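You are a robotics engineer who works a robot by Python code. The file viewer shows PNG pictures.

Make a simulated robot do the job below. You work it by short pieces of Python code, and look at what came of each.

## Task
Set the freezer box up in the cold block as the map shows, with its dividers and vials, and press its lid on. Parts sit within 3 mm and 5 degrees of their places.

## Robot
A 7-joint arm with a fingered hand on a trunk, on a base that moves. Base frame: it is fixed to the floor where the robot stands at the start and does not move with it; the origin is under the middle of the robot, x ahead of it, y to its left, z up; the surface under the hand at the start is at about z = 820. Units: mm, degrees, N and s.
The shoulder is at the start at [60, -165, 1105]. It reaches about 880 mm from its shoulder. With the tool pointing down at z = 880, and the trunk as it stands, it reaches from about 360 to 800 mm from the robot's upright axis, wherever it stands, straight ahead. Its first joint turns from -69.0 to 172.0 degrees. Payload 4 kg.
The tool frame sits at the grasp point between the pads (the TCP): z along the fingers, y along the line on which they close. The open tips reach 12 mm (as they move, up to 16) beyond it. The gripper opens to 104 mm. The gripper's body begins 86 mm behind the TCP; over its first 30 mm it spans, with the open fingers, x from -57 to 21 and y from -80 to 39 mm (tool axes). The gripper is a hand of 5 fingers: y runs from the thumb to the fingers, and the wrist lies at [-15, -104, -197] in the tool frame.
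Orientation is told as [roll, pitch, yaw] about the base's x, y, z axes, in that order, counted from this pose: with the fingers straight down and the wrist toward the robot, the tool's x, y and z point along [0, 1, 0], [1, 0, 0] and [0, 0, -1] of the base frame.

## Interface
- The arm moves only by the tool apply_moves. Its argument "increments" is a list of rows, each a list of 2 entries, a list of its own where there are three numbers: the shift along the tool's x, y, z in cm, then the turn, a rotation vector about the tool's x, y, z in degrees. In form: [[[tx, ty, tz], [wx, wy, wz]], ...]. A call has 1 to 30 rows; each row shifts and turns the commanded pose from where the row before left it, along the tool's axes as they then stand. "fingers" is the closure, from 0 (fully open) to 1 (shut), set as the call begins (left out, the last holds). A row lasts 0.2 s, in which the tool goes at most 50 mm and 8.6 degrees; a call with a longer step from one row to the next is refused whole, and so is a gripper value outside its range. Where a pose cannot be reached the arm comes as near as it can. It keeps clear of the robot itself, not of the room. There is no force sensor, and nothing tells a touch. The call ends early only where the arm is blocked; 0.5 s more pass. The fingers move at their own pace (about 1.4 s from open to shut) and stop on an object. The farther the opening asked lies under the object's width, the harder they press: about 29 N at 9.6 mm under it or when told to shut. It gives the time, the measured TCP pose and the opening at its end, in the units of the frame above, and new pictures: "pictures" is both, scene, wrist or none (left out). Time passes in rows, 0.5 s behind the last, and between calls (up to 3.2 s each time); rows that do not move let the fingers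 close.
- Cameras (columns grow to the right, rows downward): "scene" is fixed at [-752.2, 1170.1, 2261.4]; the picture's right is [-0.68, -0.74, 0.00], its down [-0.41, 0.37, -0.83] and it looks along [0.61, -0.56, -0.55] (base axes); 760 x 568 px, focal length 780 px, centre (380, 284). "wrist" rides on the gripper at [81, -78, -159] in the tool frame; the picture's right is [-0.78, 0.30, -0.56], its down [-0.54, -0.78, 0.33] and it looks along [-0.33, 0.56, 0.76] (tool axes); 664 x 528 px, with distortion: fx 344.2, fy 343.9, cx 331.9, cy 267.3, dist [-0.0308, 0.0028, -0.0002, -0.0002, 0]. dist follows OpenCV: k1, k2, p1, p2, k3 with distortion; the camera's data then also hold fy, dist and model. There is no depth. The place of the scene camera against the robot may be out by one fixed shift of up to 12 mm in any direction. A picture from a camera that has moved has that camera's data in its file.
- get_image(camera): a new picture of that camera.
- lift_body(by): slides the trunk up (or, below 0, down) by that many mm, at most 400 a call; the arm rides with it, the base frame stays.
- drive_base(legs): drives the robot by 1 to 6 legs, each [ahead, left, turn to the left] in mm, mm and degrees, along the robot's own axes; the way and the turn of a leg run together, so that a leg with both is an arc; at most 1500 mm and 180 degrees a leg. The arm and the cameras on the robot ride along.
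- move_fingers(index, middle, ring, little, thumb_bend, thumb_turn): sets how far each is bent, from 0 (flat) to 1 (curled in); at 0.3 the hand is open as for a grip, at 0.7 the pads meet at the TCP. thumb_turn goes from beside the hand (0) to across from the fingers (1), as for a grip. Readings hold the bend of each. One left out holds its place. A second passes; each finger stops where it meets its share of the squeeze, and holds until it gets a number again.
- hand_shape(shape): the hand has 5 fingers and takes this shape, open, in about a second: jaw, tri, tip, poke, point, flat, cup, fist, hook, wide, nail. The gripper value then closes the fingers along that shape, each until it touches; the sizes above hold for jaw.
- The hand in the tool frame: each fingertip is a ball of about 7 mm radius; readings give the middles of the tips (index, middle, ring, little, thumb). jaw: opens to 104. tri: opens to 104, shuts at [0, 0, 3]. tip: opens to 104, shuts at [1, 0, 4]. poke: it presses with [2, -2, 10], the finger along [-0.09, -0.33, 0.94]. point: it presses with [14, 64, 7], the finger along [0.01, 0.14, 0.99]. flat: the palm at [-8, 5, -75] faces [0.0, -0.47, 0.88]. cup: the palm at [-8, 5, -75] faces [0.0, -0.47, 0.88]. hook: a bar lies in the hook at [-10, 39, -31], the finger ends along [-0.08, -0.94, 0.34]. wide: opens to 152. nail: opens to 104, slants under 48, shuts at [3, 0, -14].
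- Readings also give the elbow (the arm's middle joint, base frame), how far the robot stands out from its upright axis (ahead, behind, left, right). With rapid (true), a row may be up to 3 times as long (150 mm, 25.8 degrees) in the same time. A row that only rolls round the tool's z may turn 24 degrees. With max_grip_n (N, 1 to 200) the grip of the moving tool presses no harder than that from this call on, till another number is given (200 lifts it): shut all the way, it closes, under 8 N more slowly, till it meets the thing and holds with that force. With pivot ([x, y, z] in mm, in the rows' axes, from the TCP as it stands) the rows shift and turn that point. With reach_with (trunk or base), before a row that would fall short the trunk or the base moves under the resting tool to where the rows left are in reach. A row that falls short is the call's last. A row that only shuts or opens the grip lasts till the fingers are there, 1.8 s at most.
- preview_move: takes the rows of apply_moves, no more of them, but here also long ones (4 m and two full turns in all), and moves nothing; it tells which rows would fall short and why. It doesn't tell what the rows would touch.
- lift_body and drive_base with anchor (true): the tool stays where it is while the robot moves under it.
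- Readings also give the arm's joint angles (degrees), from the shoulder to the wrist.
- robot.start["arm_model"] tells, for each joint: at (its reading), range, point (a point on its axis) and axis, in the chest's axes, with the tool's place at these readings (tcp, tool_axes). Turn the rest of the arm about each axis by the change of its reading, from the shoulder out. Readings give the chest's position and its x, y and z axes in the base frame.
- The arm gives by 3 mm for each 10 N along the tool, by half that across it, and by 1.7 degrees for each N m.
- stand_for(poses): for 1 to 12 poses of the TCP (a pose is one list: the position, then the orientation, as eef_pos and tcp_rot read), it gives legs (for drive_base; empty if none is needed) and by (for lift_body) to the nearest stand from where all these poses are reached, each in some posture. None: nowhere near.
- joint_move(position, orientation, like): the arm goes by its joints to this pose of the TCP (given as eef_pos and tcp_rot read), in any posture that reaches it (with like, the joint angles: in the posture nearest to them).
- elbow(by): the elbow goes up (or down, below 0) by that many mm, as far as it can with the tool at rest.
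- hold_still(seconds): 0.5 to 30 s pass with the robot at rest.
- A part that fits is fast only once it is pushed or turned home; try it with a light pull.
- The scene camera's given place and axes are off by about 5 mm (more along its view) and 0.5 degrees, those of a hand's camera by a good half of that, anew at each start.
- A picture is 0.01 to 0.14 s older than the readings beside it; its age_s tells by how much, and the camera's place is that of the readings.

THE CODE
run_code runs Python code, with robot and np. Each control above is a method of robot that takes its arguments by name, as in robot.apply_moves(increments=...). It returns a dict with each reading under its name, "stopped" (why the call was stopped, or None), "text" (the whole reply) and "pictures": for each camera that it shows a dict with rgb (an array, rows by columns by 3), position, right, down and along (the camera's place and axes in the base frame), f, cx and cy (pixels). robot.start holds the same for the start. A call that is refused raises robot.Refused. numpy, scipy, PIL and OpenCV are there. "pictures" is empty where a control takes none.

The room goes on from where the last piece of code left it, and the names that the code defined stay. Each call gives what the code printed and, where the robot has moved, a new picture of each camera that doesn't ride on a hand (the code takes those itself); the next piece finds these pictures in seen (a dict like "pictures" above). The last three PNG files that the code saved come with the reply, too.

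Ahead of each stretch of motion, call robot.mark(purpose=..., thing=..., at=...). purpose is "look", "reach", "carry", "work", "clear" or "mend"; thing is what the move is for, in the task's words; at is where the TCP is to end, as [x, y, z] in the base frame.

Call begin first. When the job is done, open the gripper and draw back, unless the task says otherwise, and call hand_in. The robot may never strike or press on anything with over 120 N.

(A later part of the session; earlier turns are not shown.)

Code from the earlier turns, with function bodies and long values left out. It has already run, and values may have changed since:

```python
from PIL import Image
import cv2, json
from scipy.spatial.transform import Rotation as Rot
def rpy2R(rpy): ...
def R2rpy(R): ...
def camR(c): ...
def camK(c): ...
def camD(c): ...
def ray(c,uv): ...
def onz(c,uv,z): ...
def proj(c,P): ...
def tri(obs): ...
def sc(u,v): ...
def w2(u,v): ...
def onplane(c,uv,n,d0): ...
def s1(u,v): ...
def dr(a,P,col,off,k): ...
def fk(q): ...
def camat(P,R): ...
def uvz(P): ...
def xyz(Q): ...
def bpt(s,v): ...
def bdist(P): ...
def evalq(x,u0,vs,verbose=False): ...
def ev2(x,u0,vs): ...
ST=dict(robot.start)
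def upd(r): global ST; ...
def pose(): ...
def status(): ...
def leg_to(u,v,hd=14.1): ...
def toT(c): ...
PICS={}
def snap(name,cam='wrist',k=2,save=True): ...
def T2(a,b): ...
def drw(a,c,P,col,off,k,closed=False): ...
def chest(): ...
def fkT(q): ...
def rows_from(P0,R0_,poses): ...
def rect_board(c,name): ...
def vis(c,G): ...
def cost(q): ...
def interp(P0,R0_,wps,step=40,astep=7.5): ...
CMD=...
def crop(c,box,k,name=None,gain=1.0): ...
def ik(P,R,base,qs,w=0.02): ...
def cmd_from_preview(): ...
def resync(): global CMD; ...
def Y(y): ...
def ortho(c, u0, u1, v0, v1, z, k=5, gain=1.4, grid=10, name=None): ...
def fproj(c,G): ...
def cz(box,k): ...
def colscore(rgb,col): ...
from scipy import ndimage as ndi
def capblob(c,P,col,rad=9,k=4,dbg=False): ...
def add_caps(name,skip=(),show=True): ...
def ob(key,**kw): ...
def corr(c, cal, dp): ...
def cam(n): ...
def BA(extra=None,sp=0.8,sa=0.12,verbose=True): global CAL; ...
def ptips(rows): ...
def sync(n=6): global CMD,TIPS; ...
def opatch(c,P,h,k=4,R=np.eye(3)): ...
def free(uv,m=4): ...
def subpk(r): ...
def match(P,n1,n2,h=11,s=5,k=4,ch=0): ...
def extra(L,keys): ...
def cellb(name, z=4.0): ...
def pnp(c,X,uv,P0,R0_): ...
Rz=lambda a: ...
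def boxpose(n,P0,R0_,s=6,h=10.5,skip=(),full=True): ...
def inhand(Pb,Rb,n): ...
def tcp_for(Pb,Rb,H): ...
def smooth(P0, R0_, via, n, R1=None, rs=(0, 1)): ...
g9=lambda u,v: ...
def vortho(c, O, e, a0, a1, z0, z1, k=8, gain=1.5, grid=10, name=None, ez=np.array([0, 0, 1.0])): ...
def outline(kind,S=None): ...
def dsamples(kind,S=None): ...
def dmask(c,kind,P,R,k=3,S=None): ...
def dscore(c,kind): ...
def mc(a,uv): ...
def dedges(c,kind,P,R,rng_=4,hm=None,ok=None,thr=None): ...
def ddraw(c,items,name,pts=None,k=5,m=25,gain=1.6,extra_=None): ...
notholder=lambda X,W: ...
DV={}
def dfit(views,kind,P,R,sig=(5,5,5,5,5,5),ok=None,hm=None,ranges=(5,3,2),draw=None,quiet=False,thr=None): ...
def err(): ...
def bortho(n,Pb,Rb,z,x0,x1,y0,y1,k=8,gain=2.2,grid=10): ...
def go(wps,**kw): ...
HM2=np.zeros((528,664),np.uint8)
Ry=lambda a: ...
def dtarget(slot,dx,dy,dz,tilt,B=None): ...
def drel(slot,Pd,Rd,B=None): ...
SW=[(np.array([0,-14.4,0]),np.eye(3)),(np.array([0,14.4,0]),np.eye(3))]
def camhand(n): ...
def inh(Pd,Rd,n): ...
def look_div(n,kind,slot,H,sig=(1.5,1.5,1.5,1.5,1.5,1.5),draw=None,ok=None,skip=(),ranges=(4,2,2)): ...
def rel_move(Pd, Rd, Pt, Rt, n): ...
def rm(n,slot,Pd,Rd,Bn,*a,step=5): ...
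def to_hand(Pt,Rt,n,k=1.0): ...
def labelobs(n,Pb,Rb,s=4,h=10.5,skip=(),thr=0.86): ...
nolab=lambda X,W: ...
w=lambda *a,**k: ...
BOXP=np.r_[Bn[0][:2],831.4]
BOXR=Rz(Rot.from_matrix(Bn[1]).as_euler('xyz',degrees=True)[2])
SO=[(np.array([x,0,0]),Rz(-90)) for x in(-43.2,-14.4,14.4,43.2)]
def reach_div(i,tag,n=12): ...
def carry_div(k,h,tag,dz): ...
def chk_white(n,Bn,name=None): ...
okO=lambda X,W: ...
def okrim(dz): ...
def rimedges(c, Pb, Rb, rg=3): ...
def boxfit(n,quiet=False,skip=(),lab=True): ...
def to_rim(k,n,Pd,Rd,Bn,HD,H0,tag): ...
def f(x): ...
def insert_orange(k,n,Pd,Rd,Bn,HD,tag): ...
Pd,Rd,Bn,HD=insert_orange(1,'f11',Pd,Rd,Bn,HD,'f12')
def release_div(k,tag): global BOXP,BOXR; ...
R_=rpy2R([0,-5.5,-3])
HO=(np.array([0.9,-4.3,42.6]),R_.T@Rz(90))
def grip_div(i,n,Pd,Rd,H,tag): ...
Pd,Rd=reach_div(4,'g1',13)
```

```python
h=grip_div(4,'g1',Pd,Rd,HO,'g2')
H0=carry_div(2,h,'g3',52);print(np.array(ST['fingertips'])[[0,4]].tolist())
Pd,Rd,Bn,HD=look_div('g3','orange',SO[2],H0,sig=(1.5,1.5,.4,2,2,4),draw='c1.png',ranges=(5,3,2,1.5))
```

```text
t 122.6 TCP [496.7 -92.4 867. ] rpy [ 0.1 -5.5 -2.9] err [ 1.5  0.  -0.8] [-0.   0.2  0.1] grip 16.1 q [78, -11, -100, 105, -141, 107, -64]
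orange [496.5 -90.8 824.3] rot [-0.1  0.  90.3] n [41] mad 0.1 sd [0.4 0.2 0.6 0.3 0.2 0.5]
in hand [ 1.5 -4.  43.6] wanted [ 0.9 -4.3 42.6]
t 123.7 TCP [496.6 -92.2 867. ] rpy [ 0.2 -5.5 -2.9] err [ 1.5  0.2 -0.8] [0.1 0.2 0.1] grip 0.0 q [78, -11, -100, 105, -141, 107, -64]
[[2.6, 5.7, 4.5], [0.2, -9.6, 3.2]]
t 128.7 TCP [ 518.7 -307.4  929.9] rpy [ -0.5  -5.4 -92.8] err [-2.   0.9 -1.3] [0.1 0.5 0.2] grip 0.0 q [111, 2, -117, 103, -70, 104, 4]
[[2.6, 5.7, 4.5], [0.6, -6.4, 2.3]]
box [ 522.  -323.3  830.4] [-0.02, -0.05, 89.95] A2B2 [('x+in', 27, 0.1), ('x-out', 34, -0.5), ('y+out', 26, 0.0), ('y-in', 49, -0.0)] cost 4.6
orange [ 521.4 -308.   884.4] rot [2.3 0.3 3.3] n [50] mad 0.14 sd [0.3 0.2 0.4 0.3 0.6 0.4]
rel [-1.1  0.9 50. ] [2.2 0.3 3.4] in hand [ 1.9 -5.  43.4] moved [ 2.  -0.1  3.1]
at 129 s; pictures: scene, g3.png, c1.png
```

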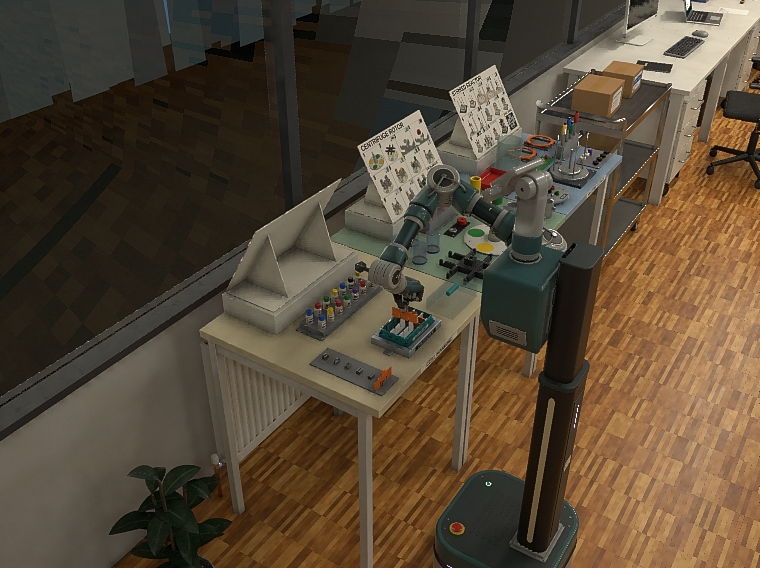

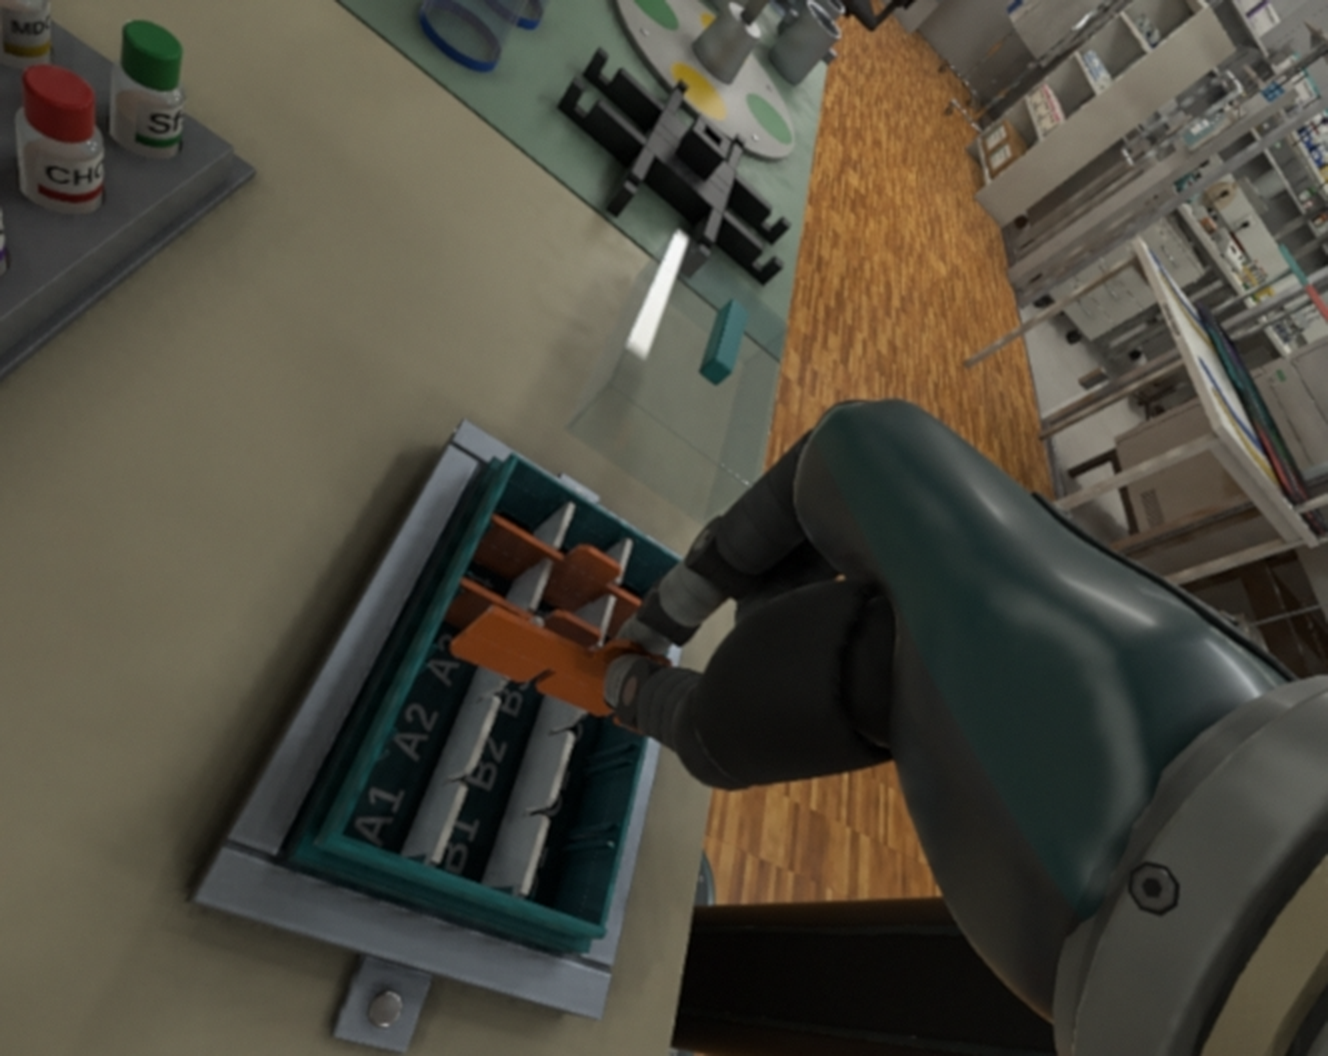

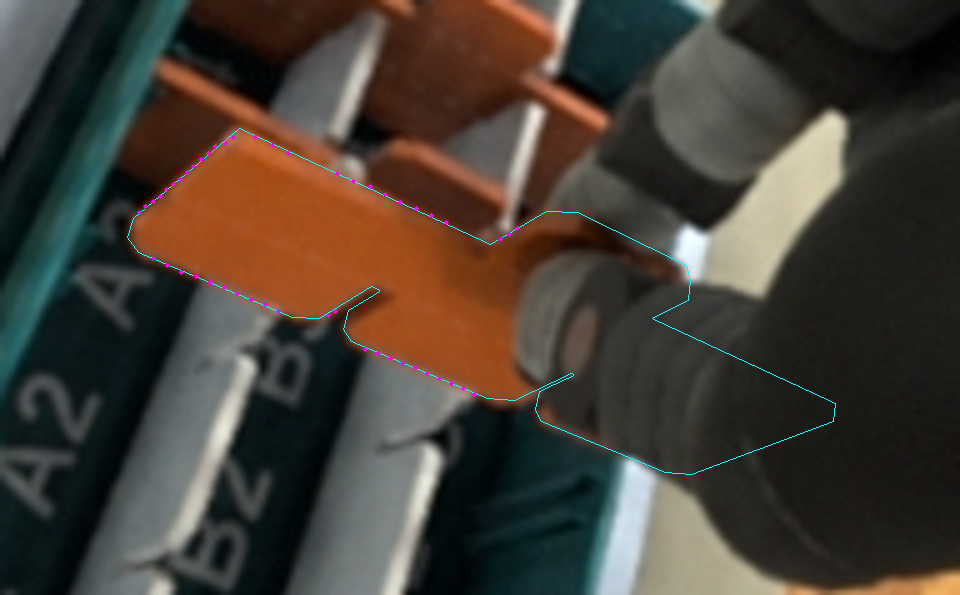

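```python
go([rm('g3',SO[2],Pd,Rd,Bn,-0.4,0.6,48,0),rm('g3',SO[2],Pd,Rd,Bn,-0.4,0.6,36.5,0,step=4)])
snap('g4',save=False);print(np.array(ST['fingertips'])[[0,4]].tolist())
Pd,Rd,Bn,HD=look_div('g4','orange',SO[2],(np.r_[HD[0][:2],H0[0][2]],HD[1]),sig=(1.5,1.5,.4,2,2,3),draw='c1.png',ranges=(3,2,1.5))
```

```text
t 130.0 TCP [ 520.7 -307.5  915.7] rpy [  0.4  -7.3 -96.5] err [-0.5 -0.7 -1.9] [ 0.4  0.1 -0.1] grip 0.0 q [109, 0, -118, 100, -69, 104, 7]
[[2.6, 5.7, 4.5], [0.6, -6.4, 2.3]]
box [ 521.5 -322.5  830.4] [-0.05, 0.02, 89.95] A1A2 [('x+in', 27, 0.0), ('x-out', 35, -0.4), ('y+out', 21, 0.0), ('y-in', 49, -0.0)] cost 5.1
orange [ 523.2 -306.8  871.4] rot [ 0.7 -0.9  0.2] n [52] mad 0.1 sd [0.3 0.2 0.4 0.3 0.6 0.4]
rel [ 1.2  1.2 37.1] [ 0.7 -0.9  0.3] in hand [ 2.1 -5.1 43.5] moved [ 0.6 -0.4  0.5]
at 130 s; pictures: scene, c1.png
```

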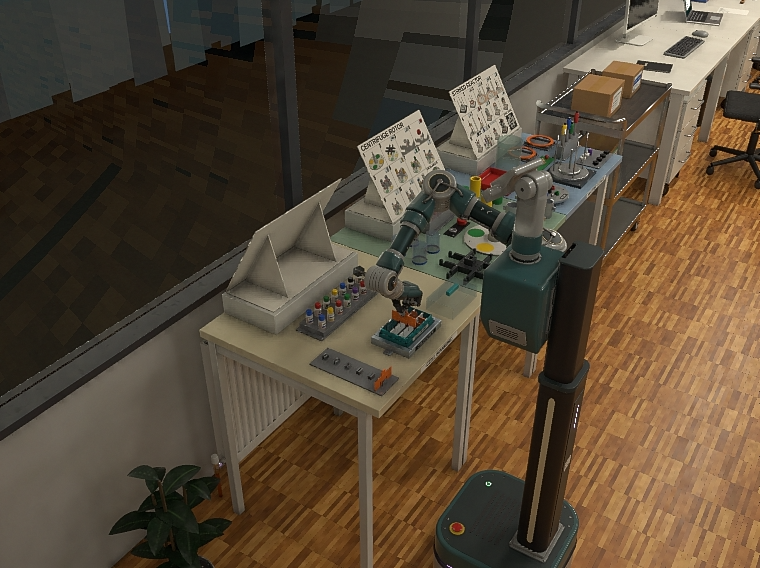

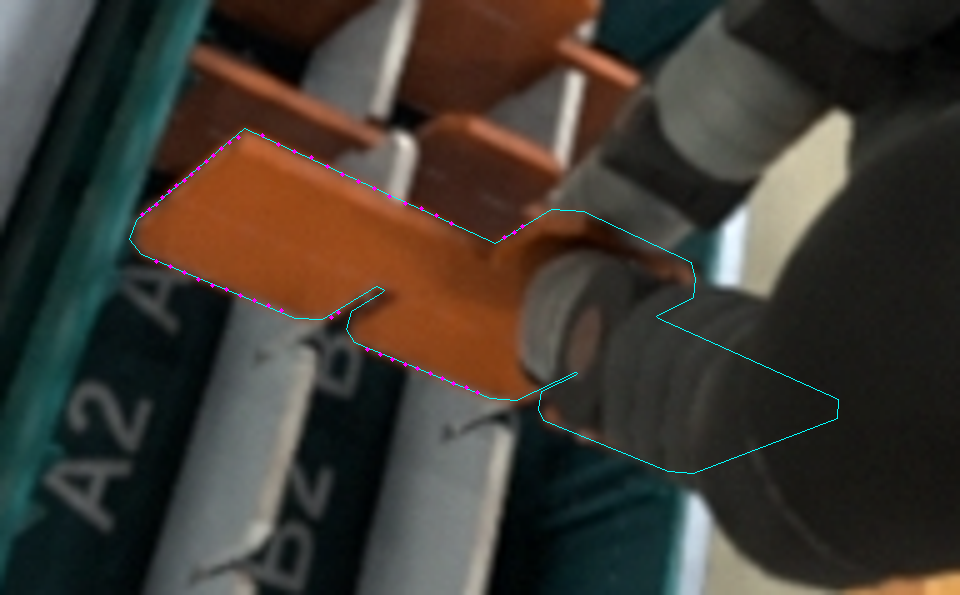

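```python
Pd,Rd,Bn,HD=insert_orange(2,'g4',Pd,Rd,Bn,HD,'g5');print(np.array(ST['fingertips'])[[0,4]].tolist())
```

```text
t 131.2 TCP [ 521.4 -305.7  901. ] rpy [ -0.8  -8.4 -96.6] err [ 0.2  1.1 -2.6] [ 0.1  0.6 -0.1] grip 0.0 q [107, -1, -120, 98, -69, 104, 6]
box [ 522.6 -321.7  830. ] [0.03, -0.07, 89.97]  [('x+in', 27, 0.0), ('x-out', 35, -0.4), ('y+out', 16, 0.1), ('y-in', 49, -0.0)] cost 4.0
orange [ 522.8 -306.7  858.9] rot [ 0.1 -4.7  0.3] n [23] mad 0.18 sd [0.7 0.8 1.2 1.4 1.  0.9]
rel [-0.3  0.6 24.9] [ 0.1 -4.7  0.4] in hand [ 1.1 -4.1 41.9] moved [ 0.2 -5.   0.5]
Traceback (most recent call last):
  File "code78", line 2, in <module>
    Pd,Rd,Bn,HD=insert_orange(2,'g4',Pd,Rd,Bn,HD,'g5');print(np.array(ST['fingertips'])[[0,4]].tolist())
                ~~~~~~~~~~~~~^^^^^^^^^^^^^^^^^^^^^^^^^
  File "code74", line 7, in insert_orange
    assert abs(rel[2]-23)<3 and np.abs(rel[:2]).max()<2 and np.abs(ang).max()<2.5,'look first'
           ^^^^^^^^^^^^^^^^^^^^^^^^^^^^^^^^^^^^^^^^^^^^^^^^^^^^^^^^^^^^^^^^^^^^^^
AssertionError: look first
at 131 s; pictures: scene, c1.png
```

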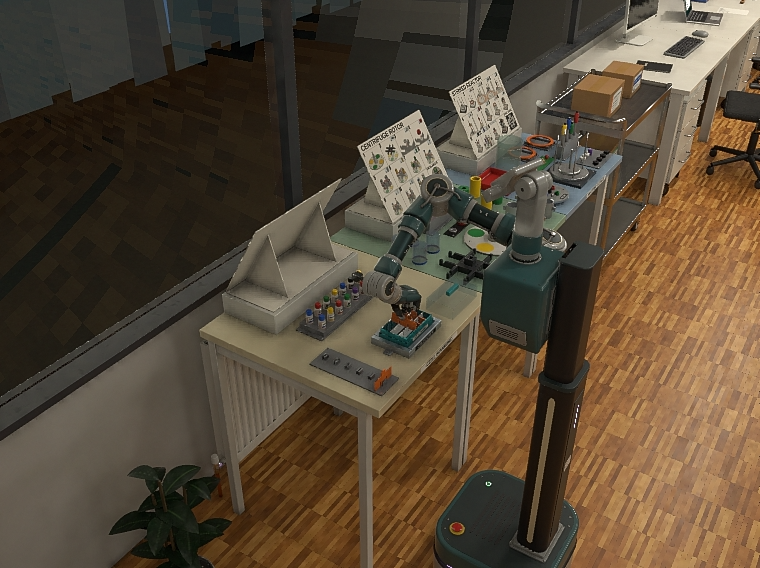

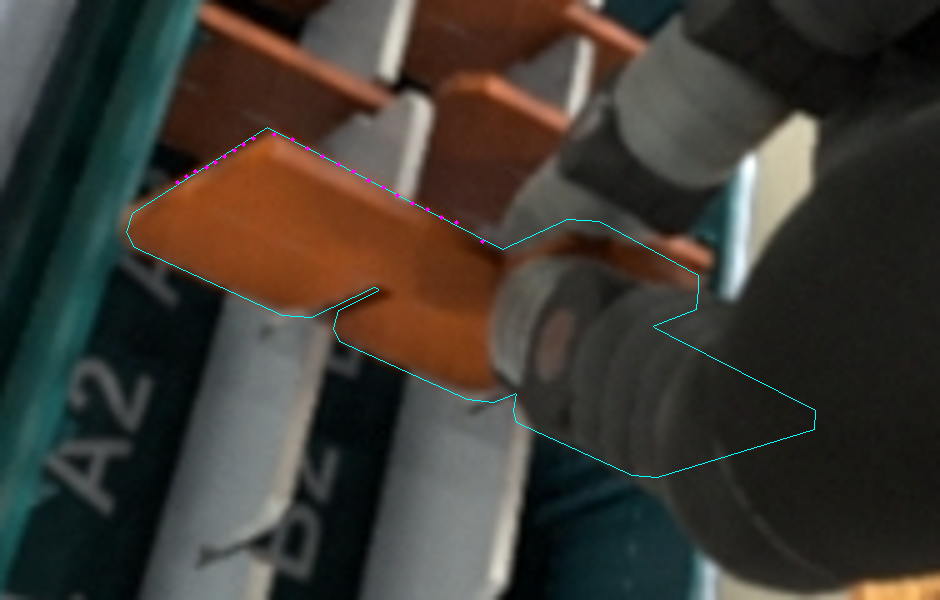

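```python
c=cam('g5a');Bn=boxfit('g5a');crop(PICS['g5a'],(200,270,360,400),8,'c2.png',1.7)
for t0 in(-6,-10,-14):
    P_,R_=dtarget(SO[2],2,0.6,27,t0,Bn)
    P_,R_=dfit([c],'orange',P_,R_,sig=(3,2,3,3,5,5),ranges=(5,3,2,1.5),draw='c1.png',ok=lambda X,W:~((X[:,2]<18)&(np.abs(X[:,0])<19)&(np.abs(X[:,0])>9)));print(drel(SO[2],P_,R_,Bn),inh(P_,R_,'g5a')[0])
Pd,Rd=P_,R_
print('corners',[np.round(drel(SO[2],Pd+Rd@x,Rd,Bn)[0],1).tolist() for x in np.array([[41.9,0,2.5],[39.4,0,0],[-39.4,0,0],[-41.9,0,2.5]])])
HD=inh(Pd,Rd,'g5a');print('tips in divider frame',(np.array(ST['fingertips'])[[0,4]]-HD[0])@HD[1],ST['fingertips'])
```

```text
box [ 522.6 -321.7  830. ] [0.03, -0.07, 89.97]  [('x+in', 27, 0.0), ('x-out', 35, -0.4), ('y+out', 16, 0.1), ('y-in', 49, -0.0)] cost 4.0
orange [ 525.6 -306.4  860.6] rot [-0.7 -8.2  3.1] n [47] mad 0.14 sd [0.7 1.1 2.3 0.5 0.9 0.6]
(array([ 2.5,  0.9, 26.6]), array([-0.8, -8.2,  3.1])) [ 3.8 -4.6 40.1]
orange [ 525.7 -306.4  860.4] rot [-0.7 -8.3  3.2] n [47] mad 0.16 sd [0.7 1.1 2.3 0.5 0.9 0.7]
(array([ 2.5,  0.8, 26.4]), array([-0.8, -8.4,  3.2])) [ 3.9 -4.5 40.3]
orange [ 525.7 -306.5  860.3] rot [-0.7 -8.5  3.3] n [47] mad 0.15 sd [0.7 1.2 2.3 0.5 1.  0.7]
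(array([ 2.6,  0.7, 26.3]), array([-0.7, -8.6,  3.3])) [ 4.  -4.4 40.5]
corners [[43.6, 3.1, 35.0], [41.5, 3.0, 32.1], [-36.3, -1.5, 20.4], [-39.1, -1.7, 22.5]]
tips in divider frame [[ 4.9 -3.1 37. ]
 [ 3.7  8.6 37.6]] [[3.4, 3.7, 3.9], [-9.0, -2.6, -58.6], [-26.3, -4.4, -66.3], [-37.5, -6.2, -71.1], [0.1, -7.5, 2.0]]
at 131 s; pictures: c2.png, c1.png
```

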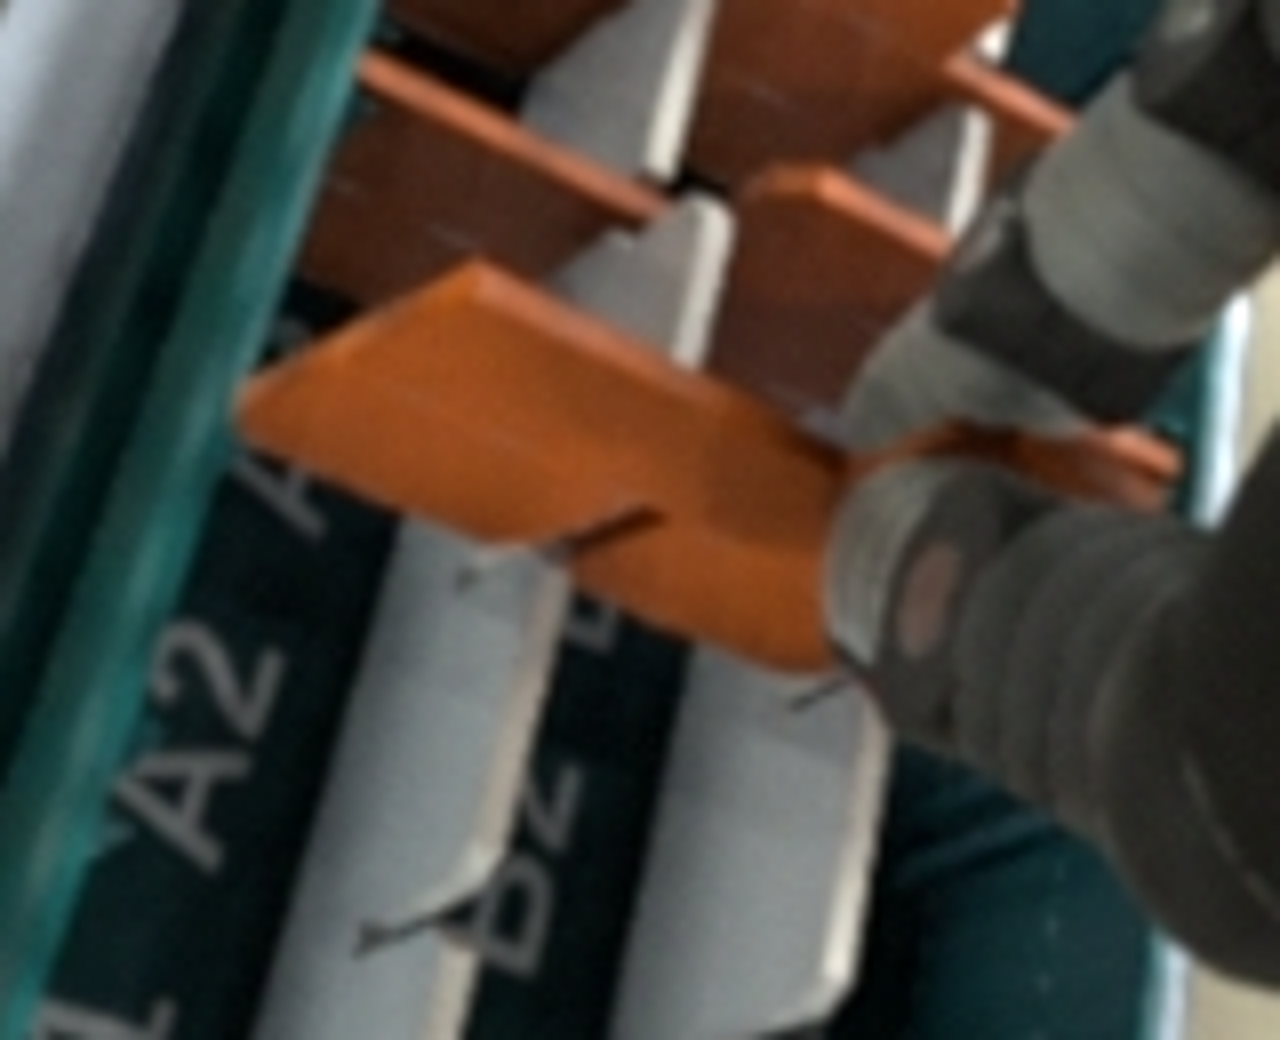

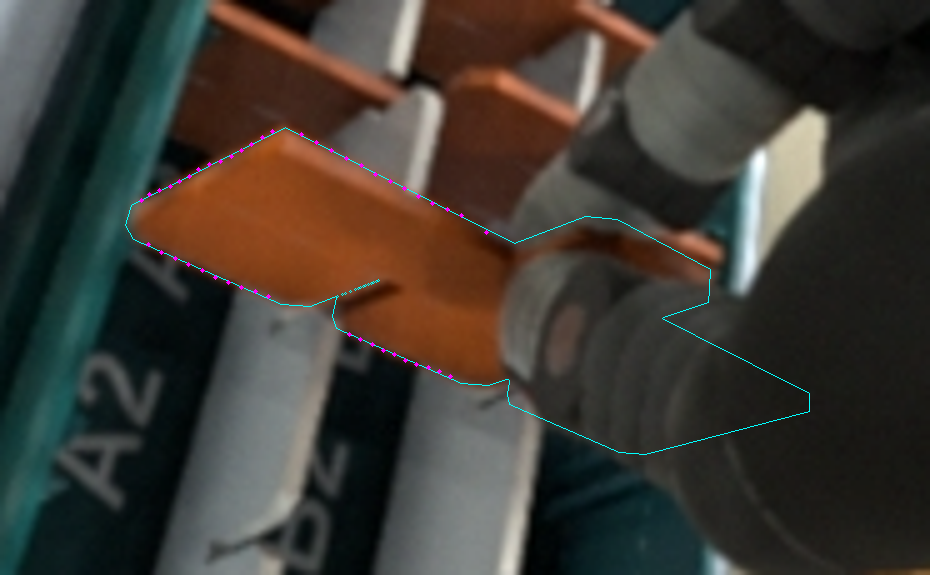

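```python
robot.mark(purpose='mend',thing='orange divider',at=xyz(CMD[0]+[0,0,8]).tolist())
def rm2(n,slot,Pd,Rd,Bn,dx,dy,dz,tilt,yaw,roll=0,step=5):
    Pt,Rt=dtarget(slot,dx,dy,dz,0,Bn);Rt=Rt@Rot.from_euler('xyz',[roll,tilt,yaw],degrees=True).as_matrix()
    return rel_move(Pd,Rd,Pt,Rt,n)+(step,)
go([rm2('g5a',SO[2],Pd,Rd,Bn,1.5,0.3,31.5,-4.5,2.5,-0.7),rm2('g5a',SO[2],Pd,Rd,Bn,0.3,0.2,36,0,1.5,-0.7)],astep=3)
snap('g6',save=False);print(np.array(ST['fingertips'])[[0,4]].tolist())
Pd,Rd,Bn,HD=look_div('g6','orange',SO[2],HD,sig=(2,2,1.5,2,3,3),draw='c1.png',ranges=(4,3,2,1.5))
print('corners',[np.round(drel(SO[2],Pd+Rd@x,Rd,Bn)[0],1).tolist() for x in np.array([[41.9,0,0],[-41.9,0,0]])])
```

```text
t 132.6 TCP [ 525.8 -306.3  912.3] rpy [ -8.9  -9.7 -97. ] err [ 0.8  0.8 -1.1] [0.1 0.1 0. ] grip 0.0 q [105, 0, -118, 92, -65, 109, -2]
[[2.3, 2.8, 4.0], [1.1, -6.4, 2.1]]
box [ 522.3 -322.5  830.3] [-0.04, 0.01, 90.15]  [('x+in', 27, 0.0), ('x-out', 37, -0.0), ('y+out', 23, -0.2), ('y-in', 49, 0.0)] cost 2.9
orange [ 524.1 -307.4  872.1] rot [ 0.5  1.  -2.6] n [43] mad 0.12 sd [0.7 0.7 1.3 0.5 0.7 0.5]
rel [ 1.4  0.6 37.8] [ 0.5  1.  -2.8] in hand [ 2.9 -5.3 40.2] moved [ 1.2  1.3 -4.4]
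corners [[43.2, -1.4, 37.0], [-40.5, 2.7, 38.5]]
at 133 s; pictures: scene, c1.png
```

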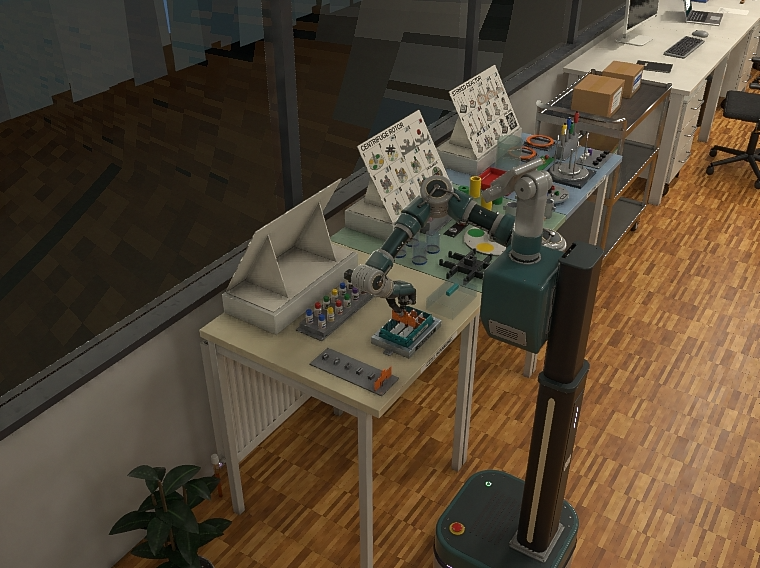

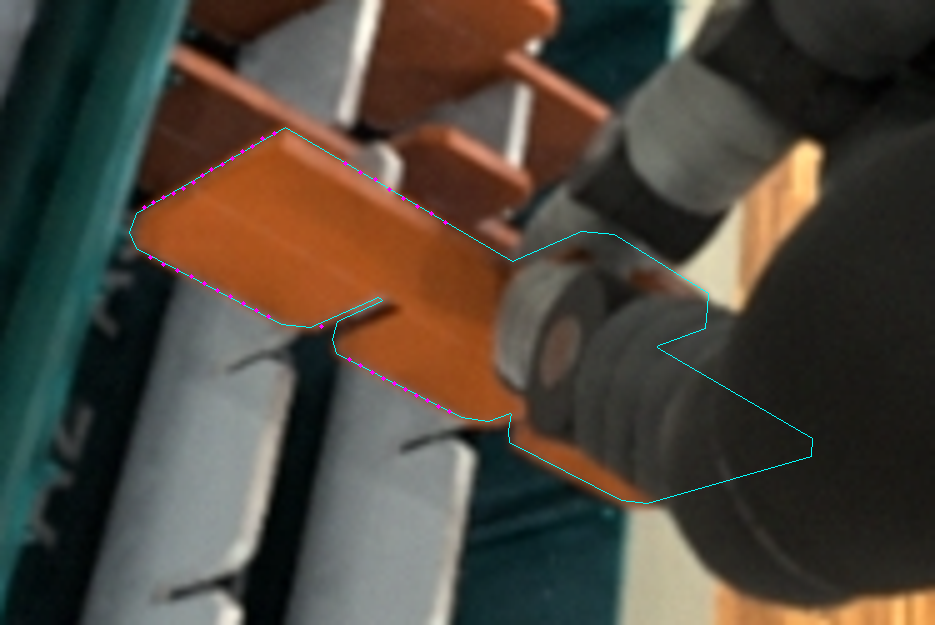

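```python
crop(PICS['g6'],(200,280,370,400),8,'c2.png',1.9)
def tightmask(n):
    # pixels of the hand: inside the rough mask and not orange
    a=PICS[n]['rgb'].astype(float);o=(a[...,0]-a[...,1])>0.25*a[...,0]
    o=ndi.binary_opening(o,iterations=1);o[:,335:]=False;o[:350]=False
    m=(HM2>0)&~ndi.binary_dilation(o,iterations=6);m=m.astype('uint8')
    return cv2.distanceTransform(1-m,cv2.DIST_L2,3)-cv2.distanceTransform(m,cv2.DIST_L2,3)
hm=tightmask('g6')
okb=lambda X,W:~((X[:,0]<12)&(X[:,2]>3)&(X[:,0]>-60))|((X[:,0]>12))
P_,R_=dfit([cam('g6')],'orange',Pd,Rd,sig=(2,2,2.5,2,3,3),hm=hm,ok=lambda X,W:((X[:,0]>12)|((X[:,2]<1)&((X[:,0]>-8)|(X[:,0]<-22)))),ranges=(3,2,1.5),draw='c1.png');print(drel(SO[2],P_,R_,Bn),inh(P_,R_,'g6')[0])
```

```text
orange [ 523.8 -306.9  872.5] rot [ 0.3  1.6 -3.6] n [51] mad 0.15 sd [0.8 0.8 1.6 0.5 0.7 0.4]
(array([ 1.1,  1.1, 38.2]), array([ 0.3,  1.6, -3.7])) [ 2.4 -5.7 39.8]
at 133 s; pictures: c2.png, c1.png
```

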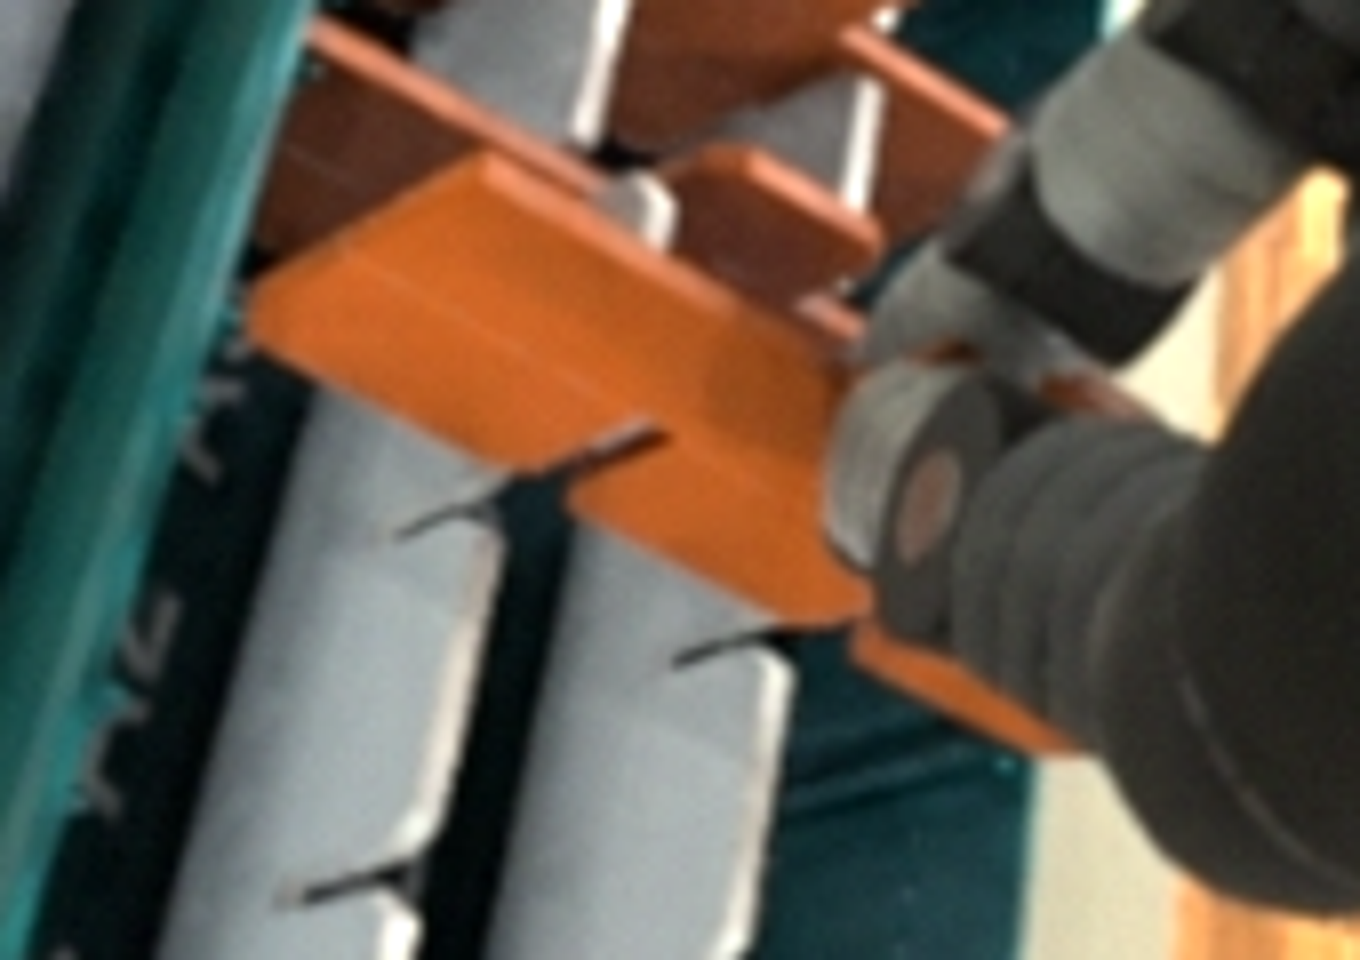

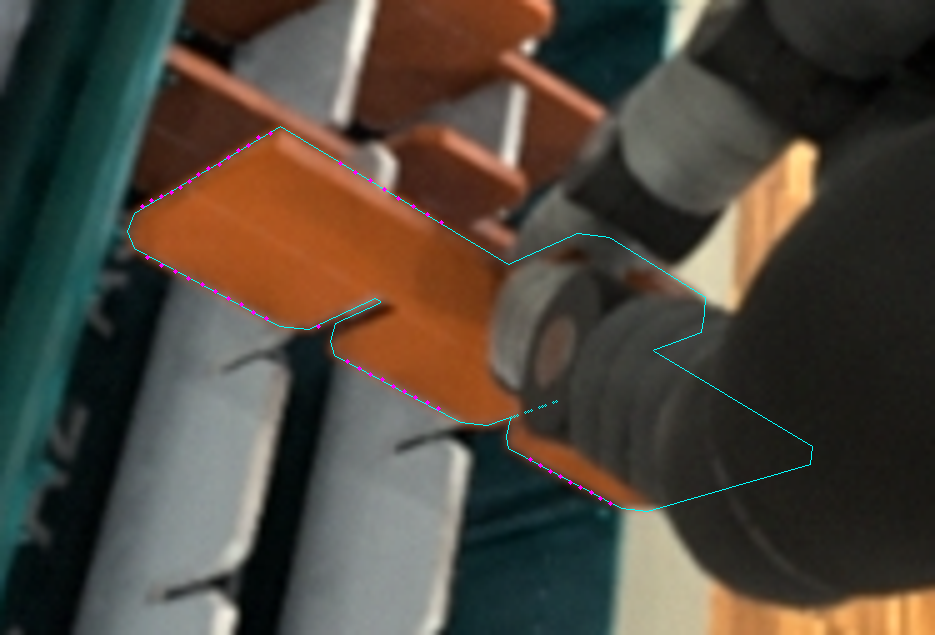

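```python
okfull=lambda X,W:((X[:,0]>12)|((X[:,2]<1)&((X[:,0]>-8)|(X[:,0]<-22))))
Pd,Rd=P_,R_;HD=inh(Pd,Rd,'g6');print('tips in divider frame',(np.array(ST['fingertips'])[[0,4]]-HD[0])@HD[1])
robot.mark(purpose='carry',thing='orange divider',at=xyz([524,-307,876]).tolist())
go([rm2('g6',SO[2],Pd,Rd,Bn,0.3,0.4,36.5,0,0,0)],astep=3)
snap('g7',save=False);print(np.array(ST['fingertips'])[[0,4]].tolist())
def look_o(n,k,H,sig=(2,2,1,2,2,3),ranges=(3,2,1.5),draw='c1.png',ok=None):
    P,R=camhand(n);Bn=boxfit(n,quiet=True)
    Pd,Rd=dfit([cam(n)],'orange',P+R@H[0],R@H[1],sig=sig,hm=tightmask(n),ok=ok or okfull,ranges=ranges,draw=draw);Hn=inh(Pd,Rd,n)
    print('rel',*drel(SO[k],Pd,Rd,Bn),'in hand',Hn[0],'moved',np.degrees(Rot.from_matrix(H[1].T@Hn[1]).as_rotvec()),'ends',[np.round(drel(SO[k],Pd+Rd@x,Rd,Bn)[0],1).tolist() for x in np.array([[41.9,0,0],[-41.9,0,0]])])
    return Pd,Rd,Bn,Hn
Pd,Rd,Bn,HD=look_o('g7',2,HD)
```

```text
tips in divider frame [[ 4.2 -2.5 36.4]
 [ 3.9  6.9 36.9]]
t 133.4 TCP [ 522.2 -307.6  911. ] rpy [ -7.4  -9.7 -93.6] err [-0.9 -0.2 -0.7] [ 0.3  0.3 -0.1] grip 0.0 q [106, -1, -118, 94, -67, 108, -2]
[[2.3, 2.8, 4.0], [1.1, -6.4, 2.1]]
orange [ 520.6 -307.5  870.5] rot [ 0.3 -0.2  0.2] n [55] mad 0.15 sd [0.6 0.5 0.9 0.4 0.6 0.4]
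rel [-1.5  0.6 36.1] [ 0.3 -0.3  0.2] in hand [ 2.5 -5.7 39.7] moved [ 0.1 -0.3  0.2] ends [[40.4, 0.7, 36.3], [-43.4, 0.5, 35.9]]
at 133 s; pictures: scene, c1.png
```

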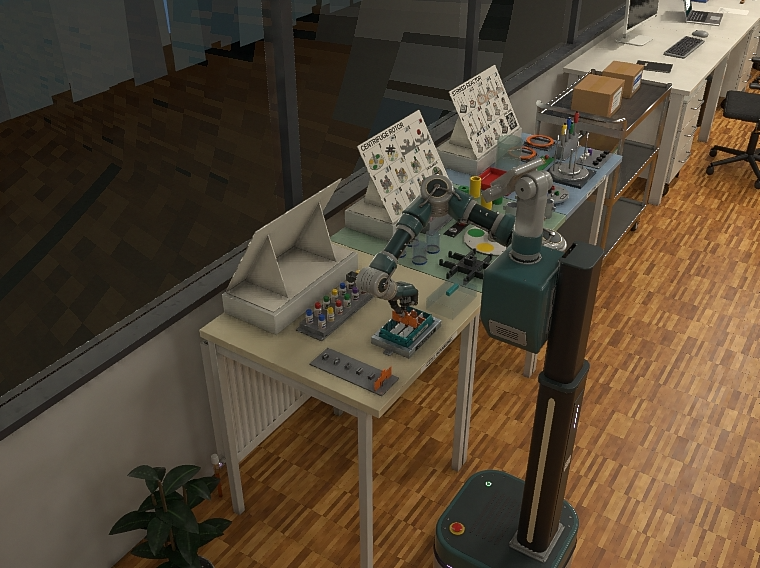

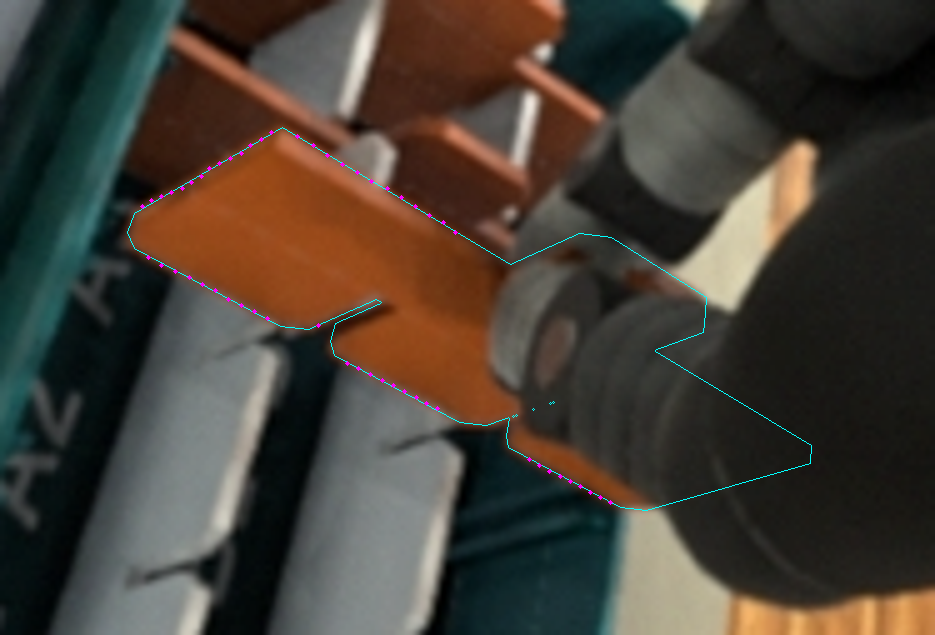

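```python
go([(CMD[0]+[0.8,-0.5,-2.5],CMD[1],5)])
snap('g8',save=False);Pd,Rd,Bn,HD=look_o('g8',2,HD)
```

```text
t 134.2 TCP [ 524.5 -308.2  909.4] rpy [ -7.4  -9.7 -93.7] err [ 0.7 -0.3  0.2] [ 0.3  0.3 -0.2] grip 0.0 q [106, -1, -119, 94, -68, 108, -2]
orange [ 523.4 -308.3  869.1] rot [0.2 0.  0.1] n [56] mad 0.18 sd [0.6 0.5 0.9 0.4 0.6 0.4]
rel [-0.4 -0.2 34.6] [0.2 0.  0. ] in hand [ 2.4 -5.7 39.7] moved [ 0.   0.2 -0.1] ends [[41.5, -0.2, 34.5], [-42.3, -0.3, 34.6]]
at 134 s; pictures: scene, c1.png
```

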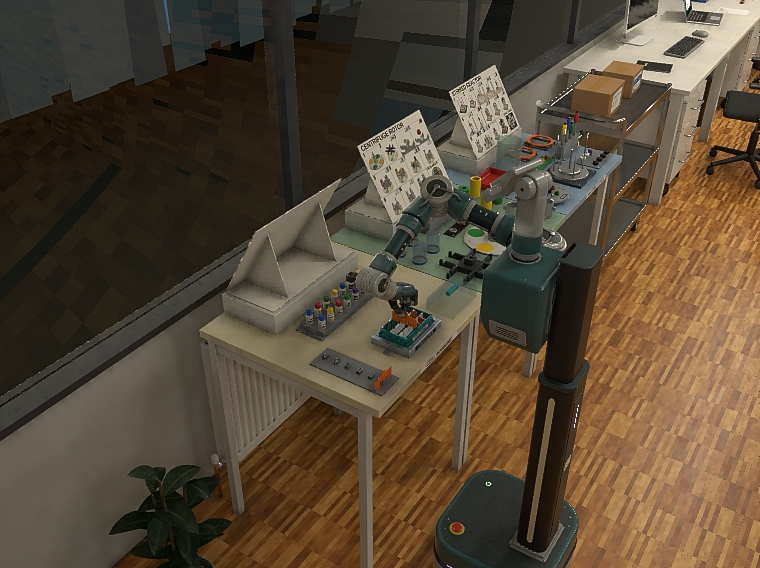

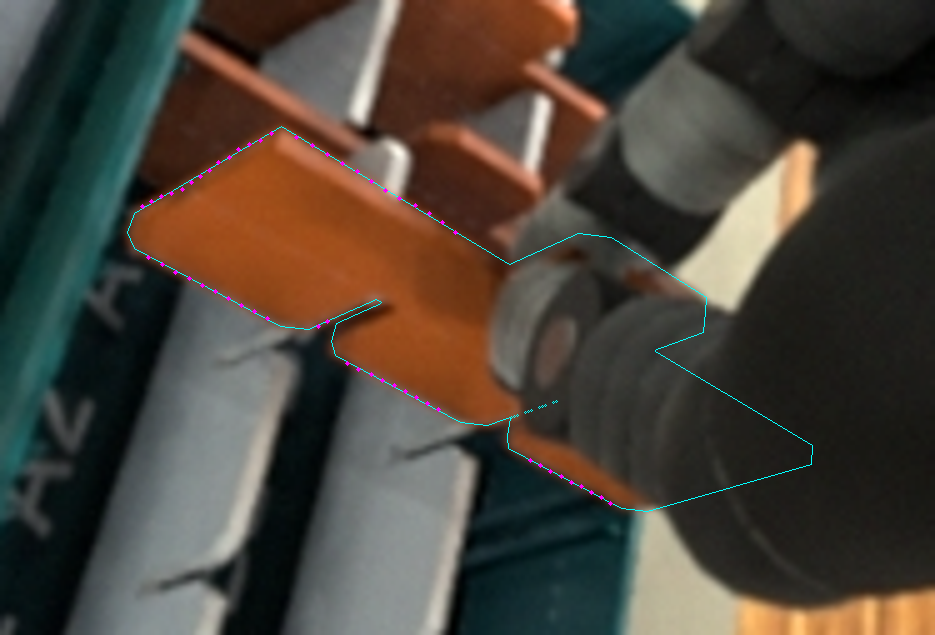

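```python
go([(CMD[0]+[0.2,0,-9],CMD[1],3)])
snap('g9',save=False);Pd,Rd,Bn,HD=look_o('g9',2,HD,sig=(1,1,1,2,3,2),ok=lambda X,W:okfull(X,W)&((X[:,0]<37)|(X[:,2]>12)))
```

```text
t 135.5 TCP [ 525.5 -307.   902.3] rpy [ -7.3  -9.7 -93.6] err [1.4 0.9 2.1] [ 0.3  0.2 -0. ] grip 0.0 q [105, -1, -119, 94, -68, 108, -2]
orange [ 521.1 -308.4  862.7] rot [ 0.8 -0.2  2.2] n [34] mad 0.22 sd [0.6 0.5 0.8 1.7 1.2 0.7]
rel [-1.1 -0.3 28.5] [ 0.8 -0.2  2.1] in hand [ 0.4 -4.4 38.6] moved [ 0.6 -0.2  2.1] ends [[40.8, 1.2, 28.7], [-43.0, -1.8, 28.4]]
at 136 s; pictures: scene, c1.png
```

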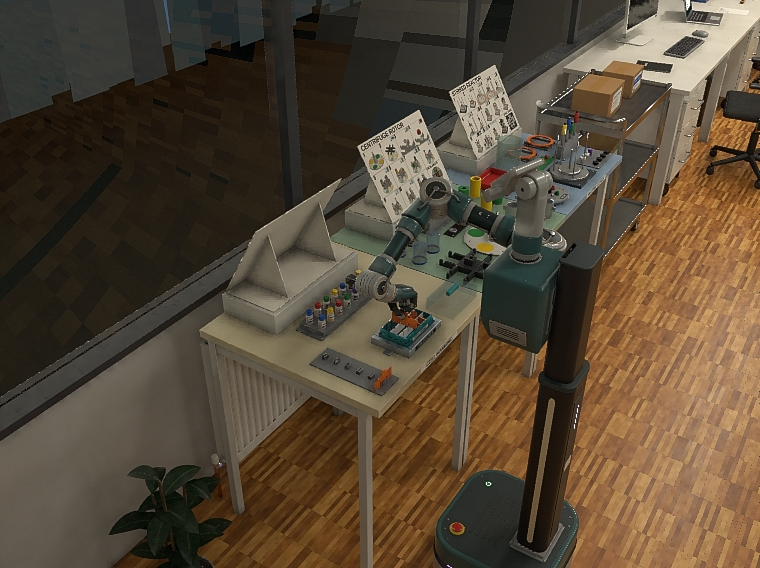

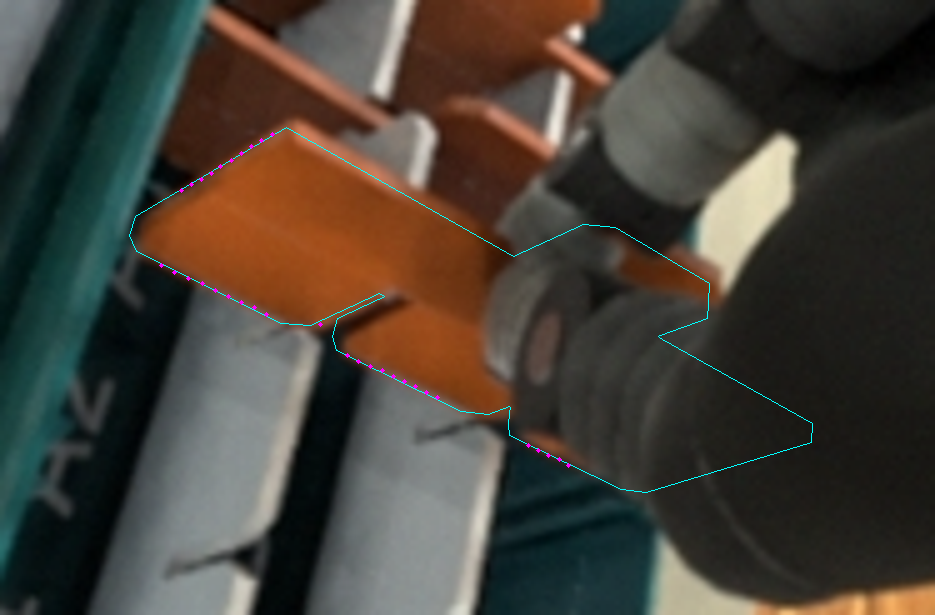

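```python
print(ST['fingertips'],ST['bend'])
Image.fromarray(np.vstack([crop(PICS['g8'],(200,285,370,385),7,gain=1.9),crop(PICS['g9'],(200,285,370,385),7,gain=1.9)])).save('c2.png')
Bn=boxfit('g9');print(boxfit('g8'))
for z0,t0,r0 in[(32,0,3),(30,-3,3),(33,3,0)]:
    P_,R_=dtarget(SO[2],-1,0,z0,t0,Bn);R_=R_@Rot.from_euler('x',r0,degrees=True).as_matrix()
    P_,R_=dfit([cam('g9')],'orange',P_,R_,sig=(2,2,3,4,4,3),hm=tightmask('g9'),ok=okfull,ranges=(6,4,2,1.5),draw='c1.png');print(drel(SO[2],P_,R_,Bn),inh(P_,R_,'g9')[0])
crop(seen['scene'],(365,275,450,360),13,'c3.png',1.4);
```

```text
[[1.9, 4.0, 3.7], [-9.0, -2.6, -58.6], [-26.3, -4.4, -66.3], [-37.5, -6.2, -71.1], [0.1, -5.6, 2.6]] [0.7, 1.0, 1.0, 1.0, 0.72, 1.0]
box [ 521.8 -322.6  830.1] [-0.03, -0.0, 90.11]  [('x+in', 27, 0.0), ('x-out', 33, -0.1), ('y+out', 19, -0.2), ('y-in', 49, 0.0)] cost 3.4
box [ 523.3 -322.5  830.5] [0.01, -0.01, 90.05]  [('x+in', 27, -0.0), ('x-out', 34, -0.1), ('y+out', 24, -0.0), ('y-in', 49, -0.0)] cost 2.8
(array([ 523.3, -322.5,  830.5]), array([[-0., -1.,  0.],
       [ 1., -0., -0.],
       [ 0.,  0.,  1.]]))
orange [ 521.4 -306.8  865.8] rot [3.  0.3 2.1] n [49] mad 0.16 sd [0.8 1.  1.8 0.6 0.7 0.5]
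(array([-0.8,  1.3, 31.7]), array([3. , 0.3, 1.9])) [ 0.1 -5.4 35.3]
orange [ 521.1 -307.4  864.8] rot [ 3.3 -0.1  2.1] n [50] mad 0.17 sd [0.8 1.  1.8 0.6 0.7 0.5]
(array([-1.1,  0.8, 30.6]), array([ 3.3, -0. ,  2. ])) [-0.  -5.  36.4]
orange [ 521.5 -306.5  866.5] rot [2.8 0.5 1.9] n [49] mad 0.16 sd [0.8 0.9 1.7 0.6 0.7 0.5]
(array([-0.7,  1.7, 32.4]), array([2.8, 0.5, 1.8])) [ 0.1 -5.7 34.5]
at 136 s; pictures: c2.png, c1.png, c3.png
```

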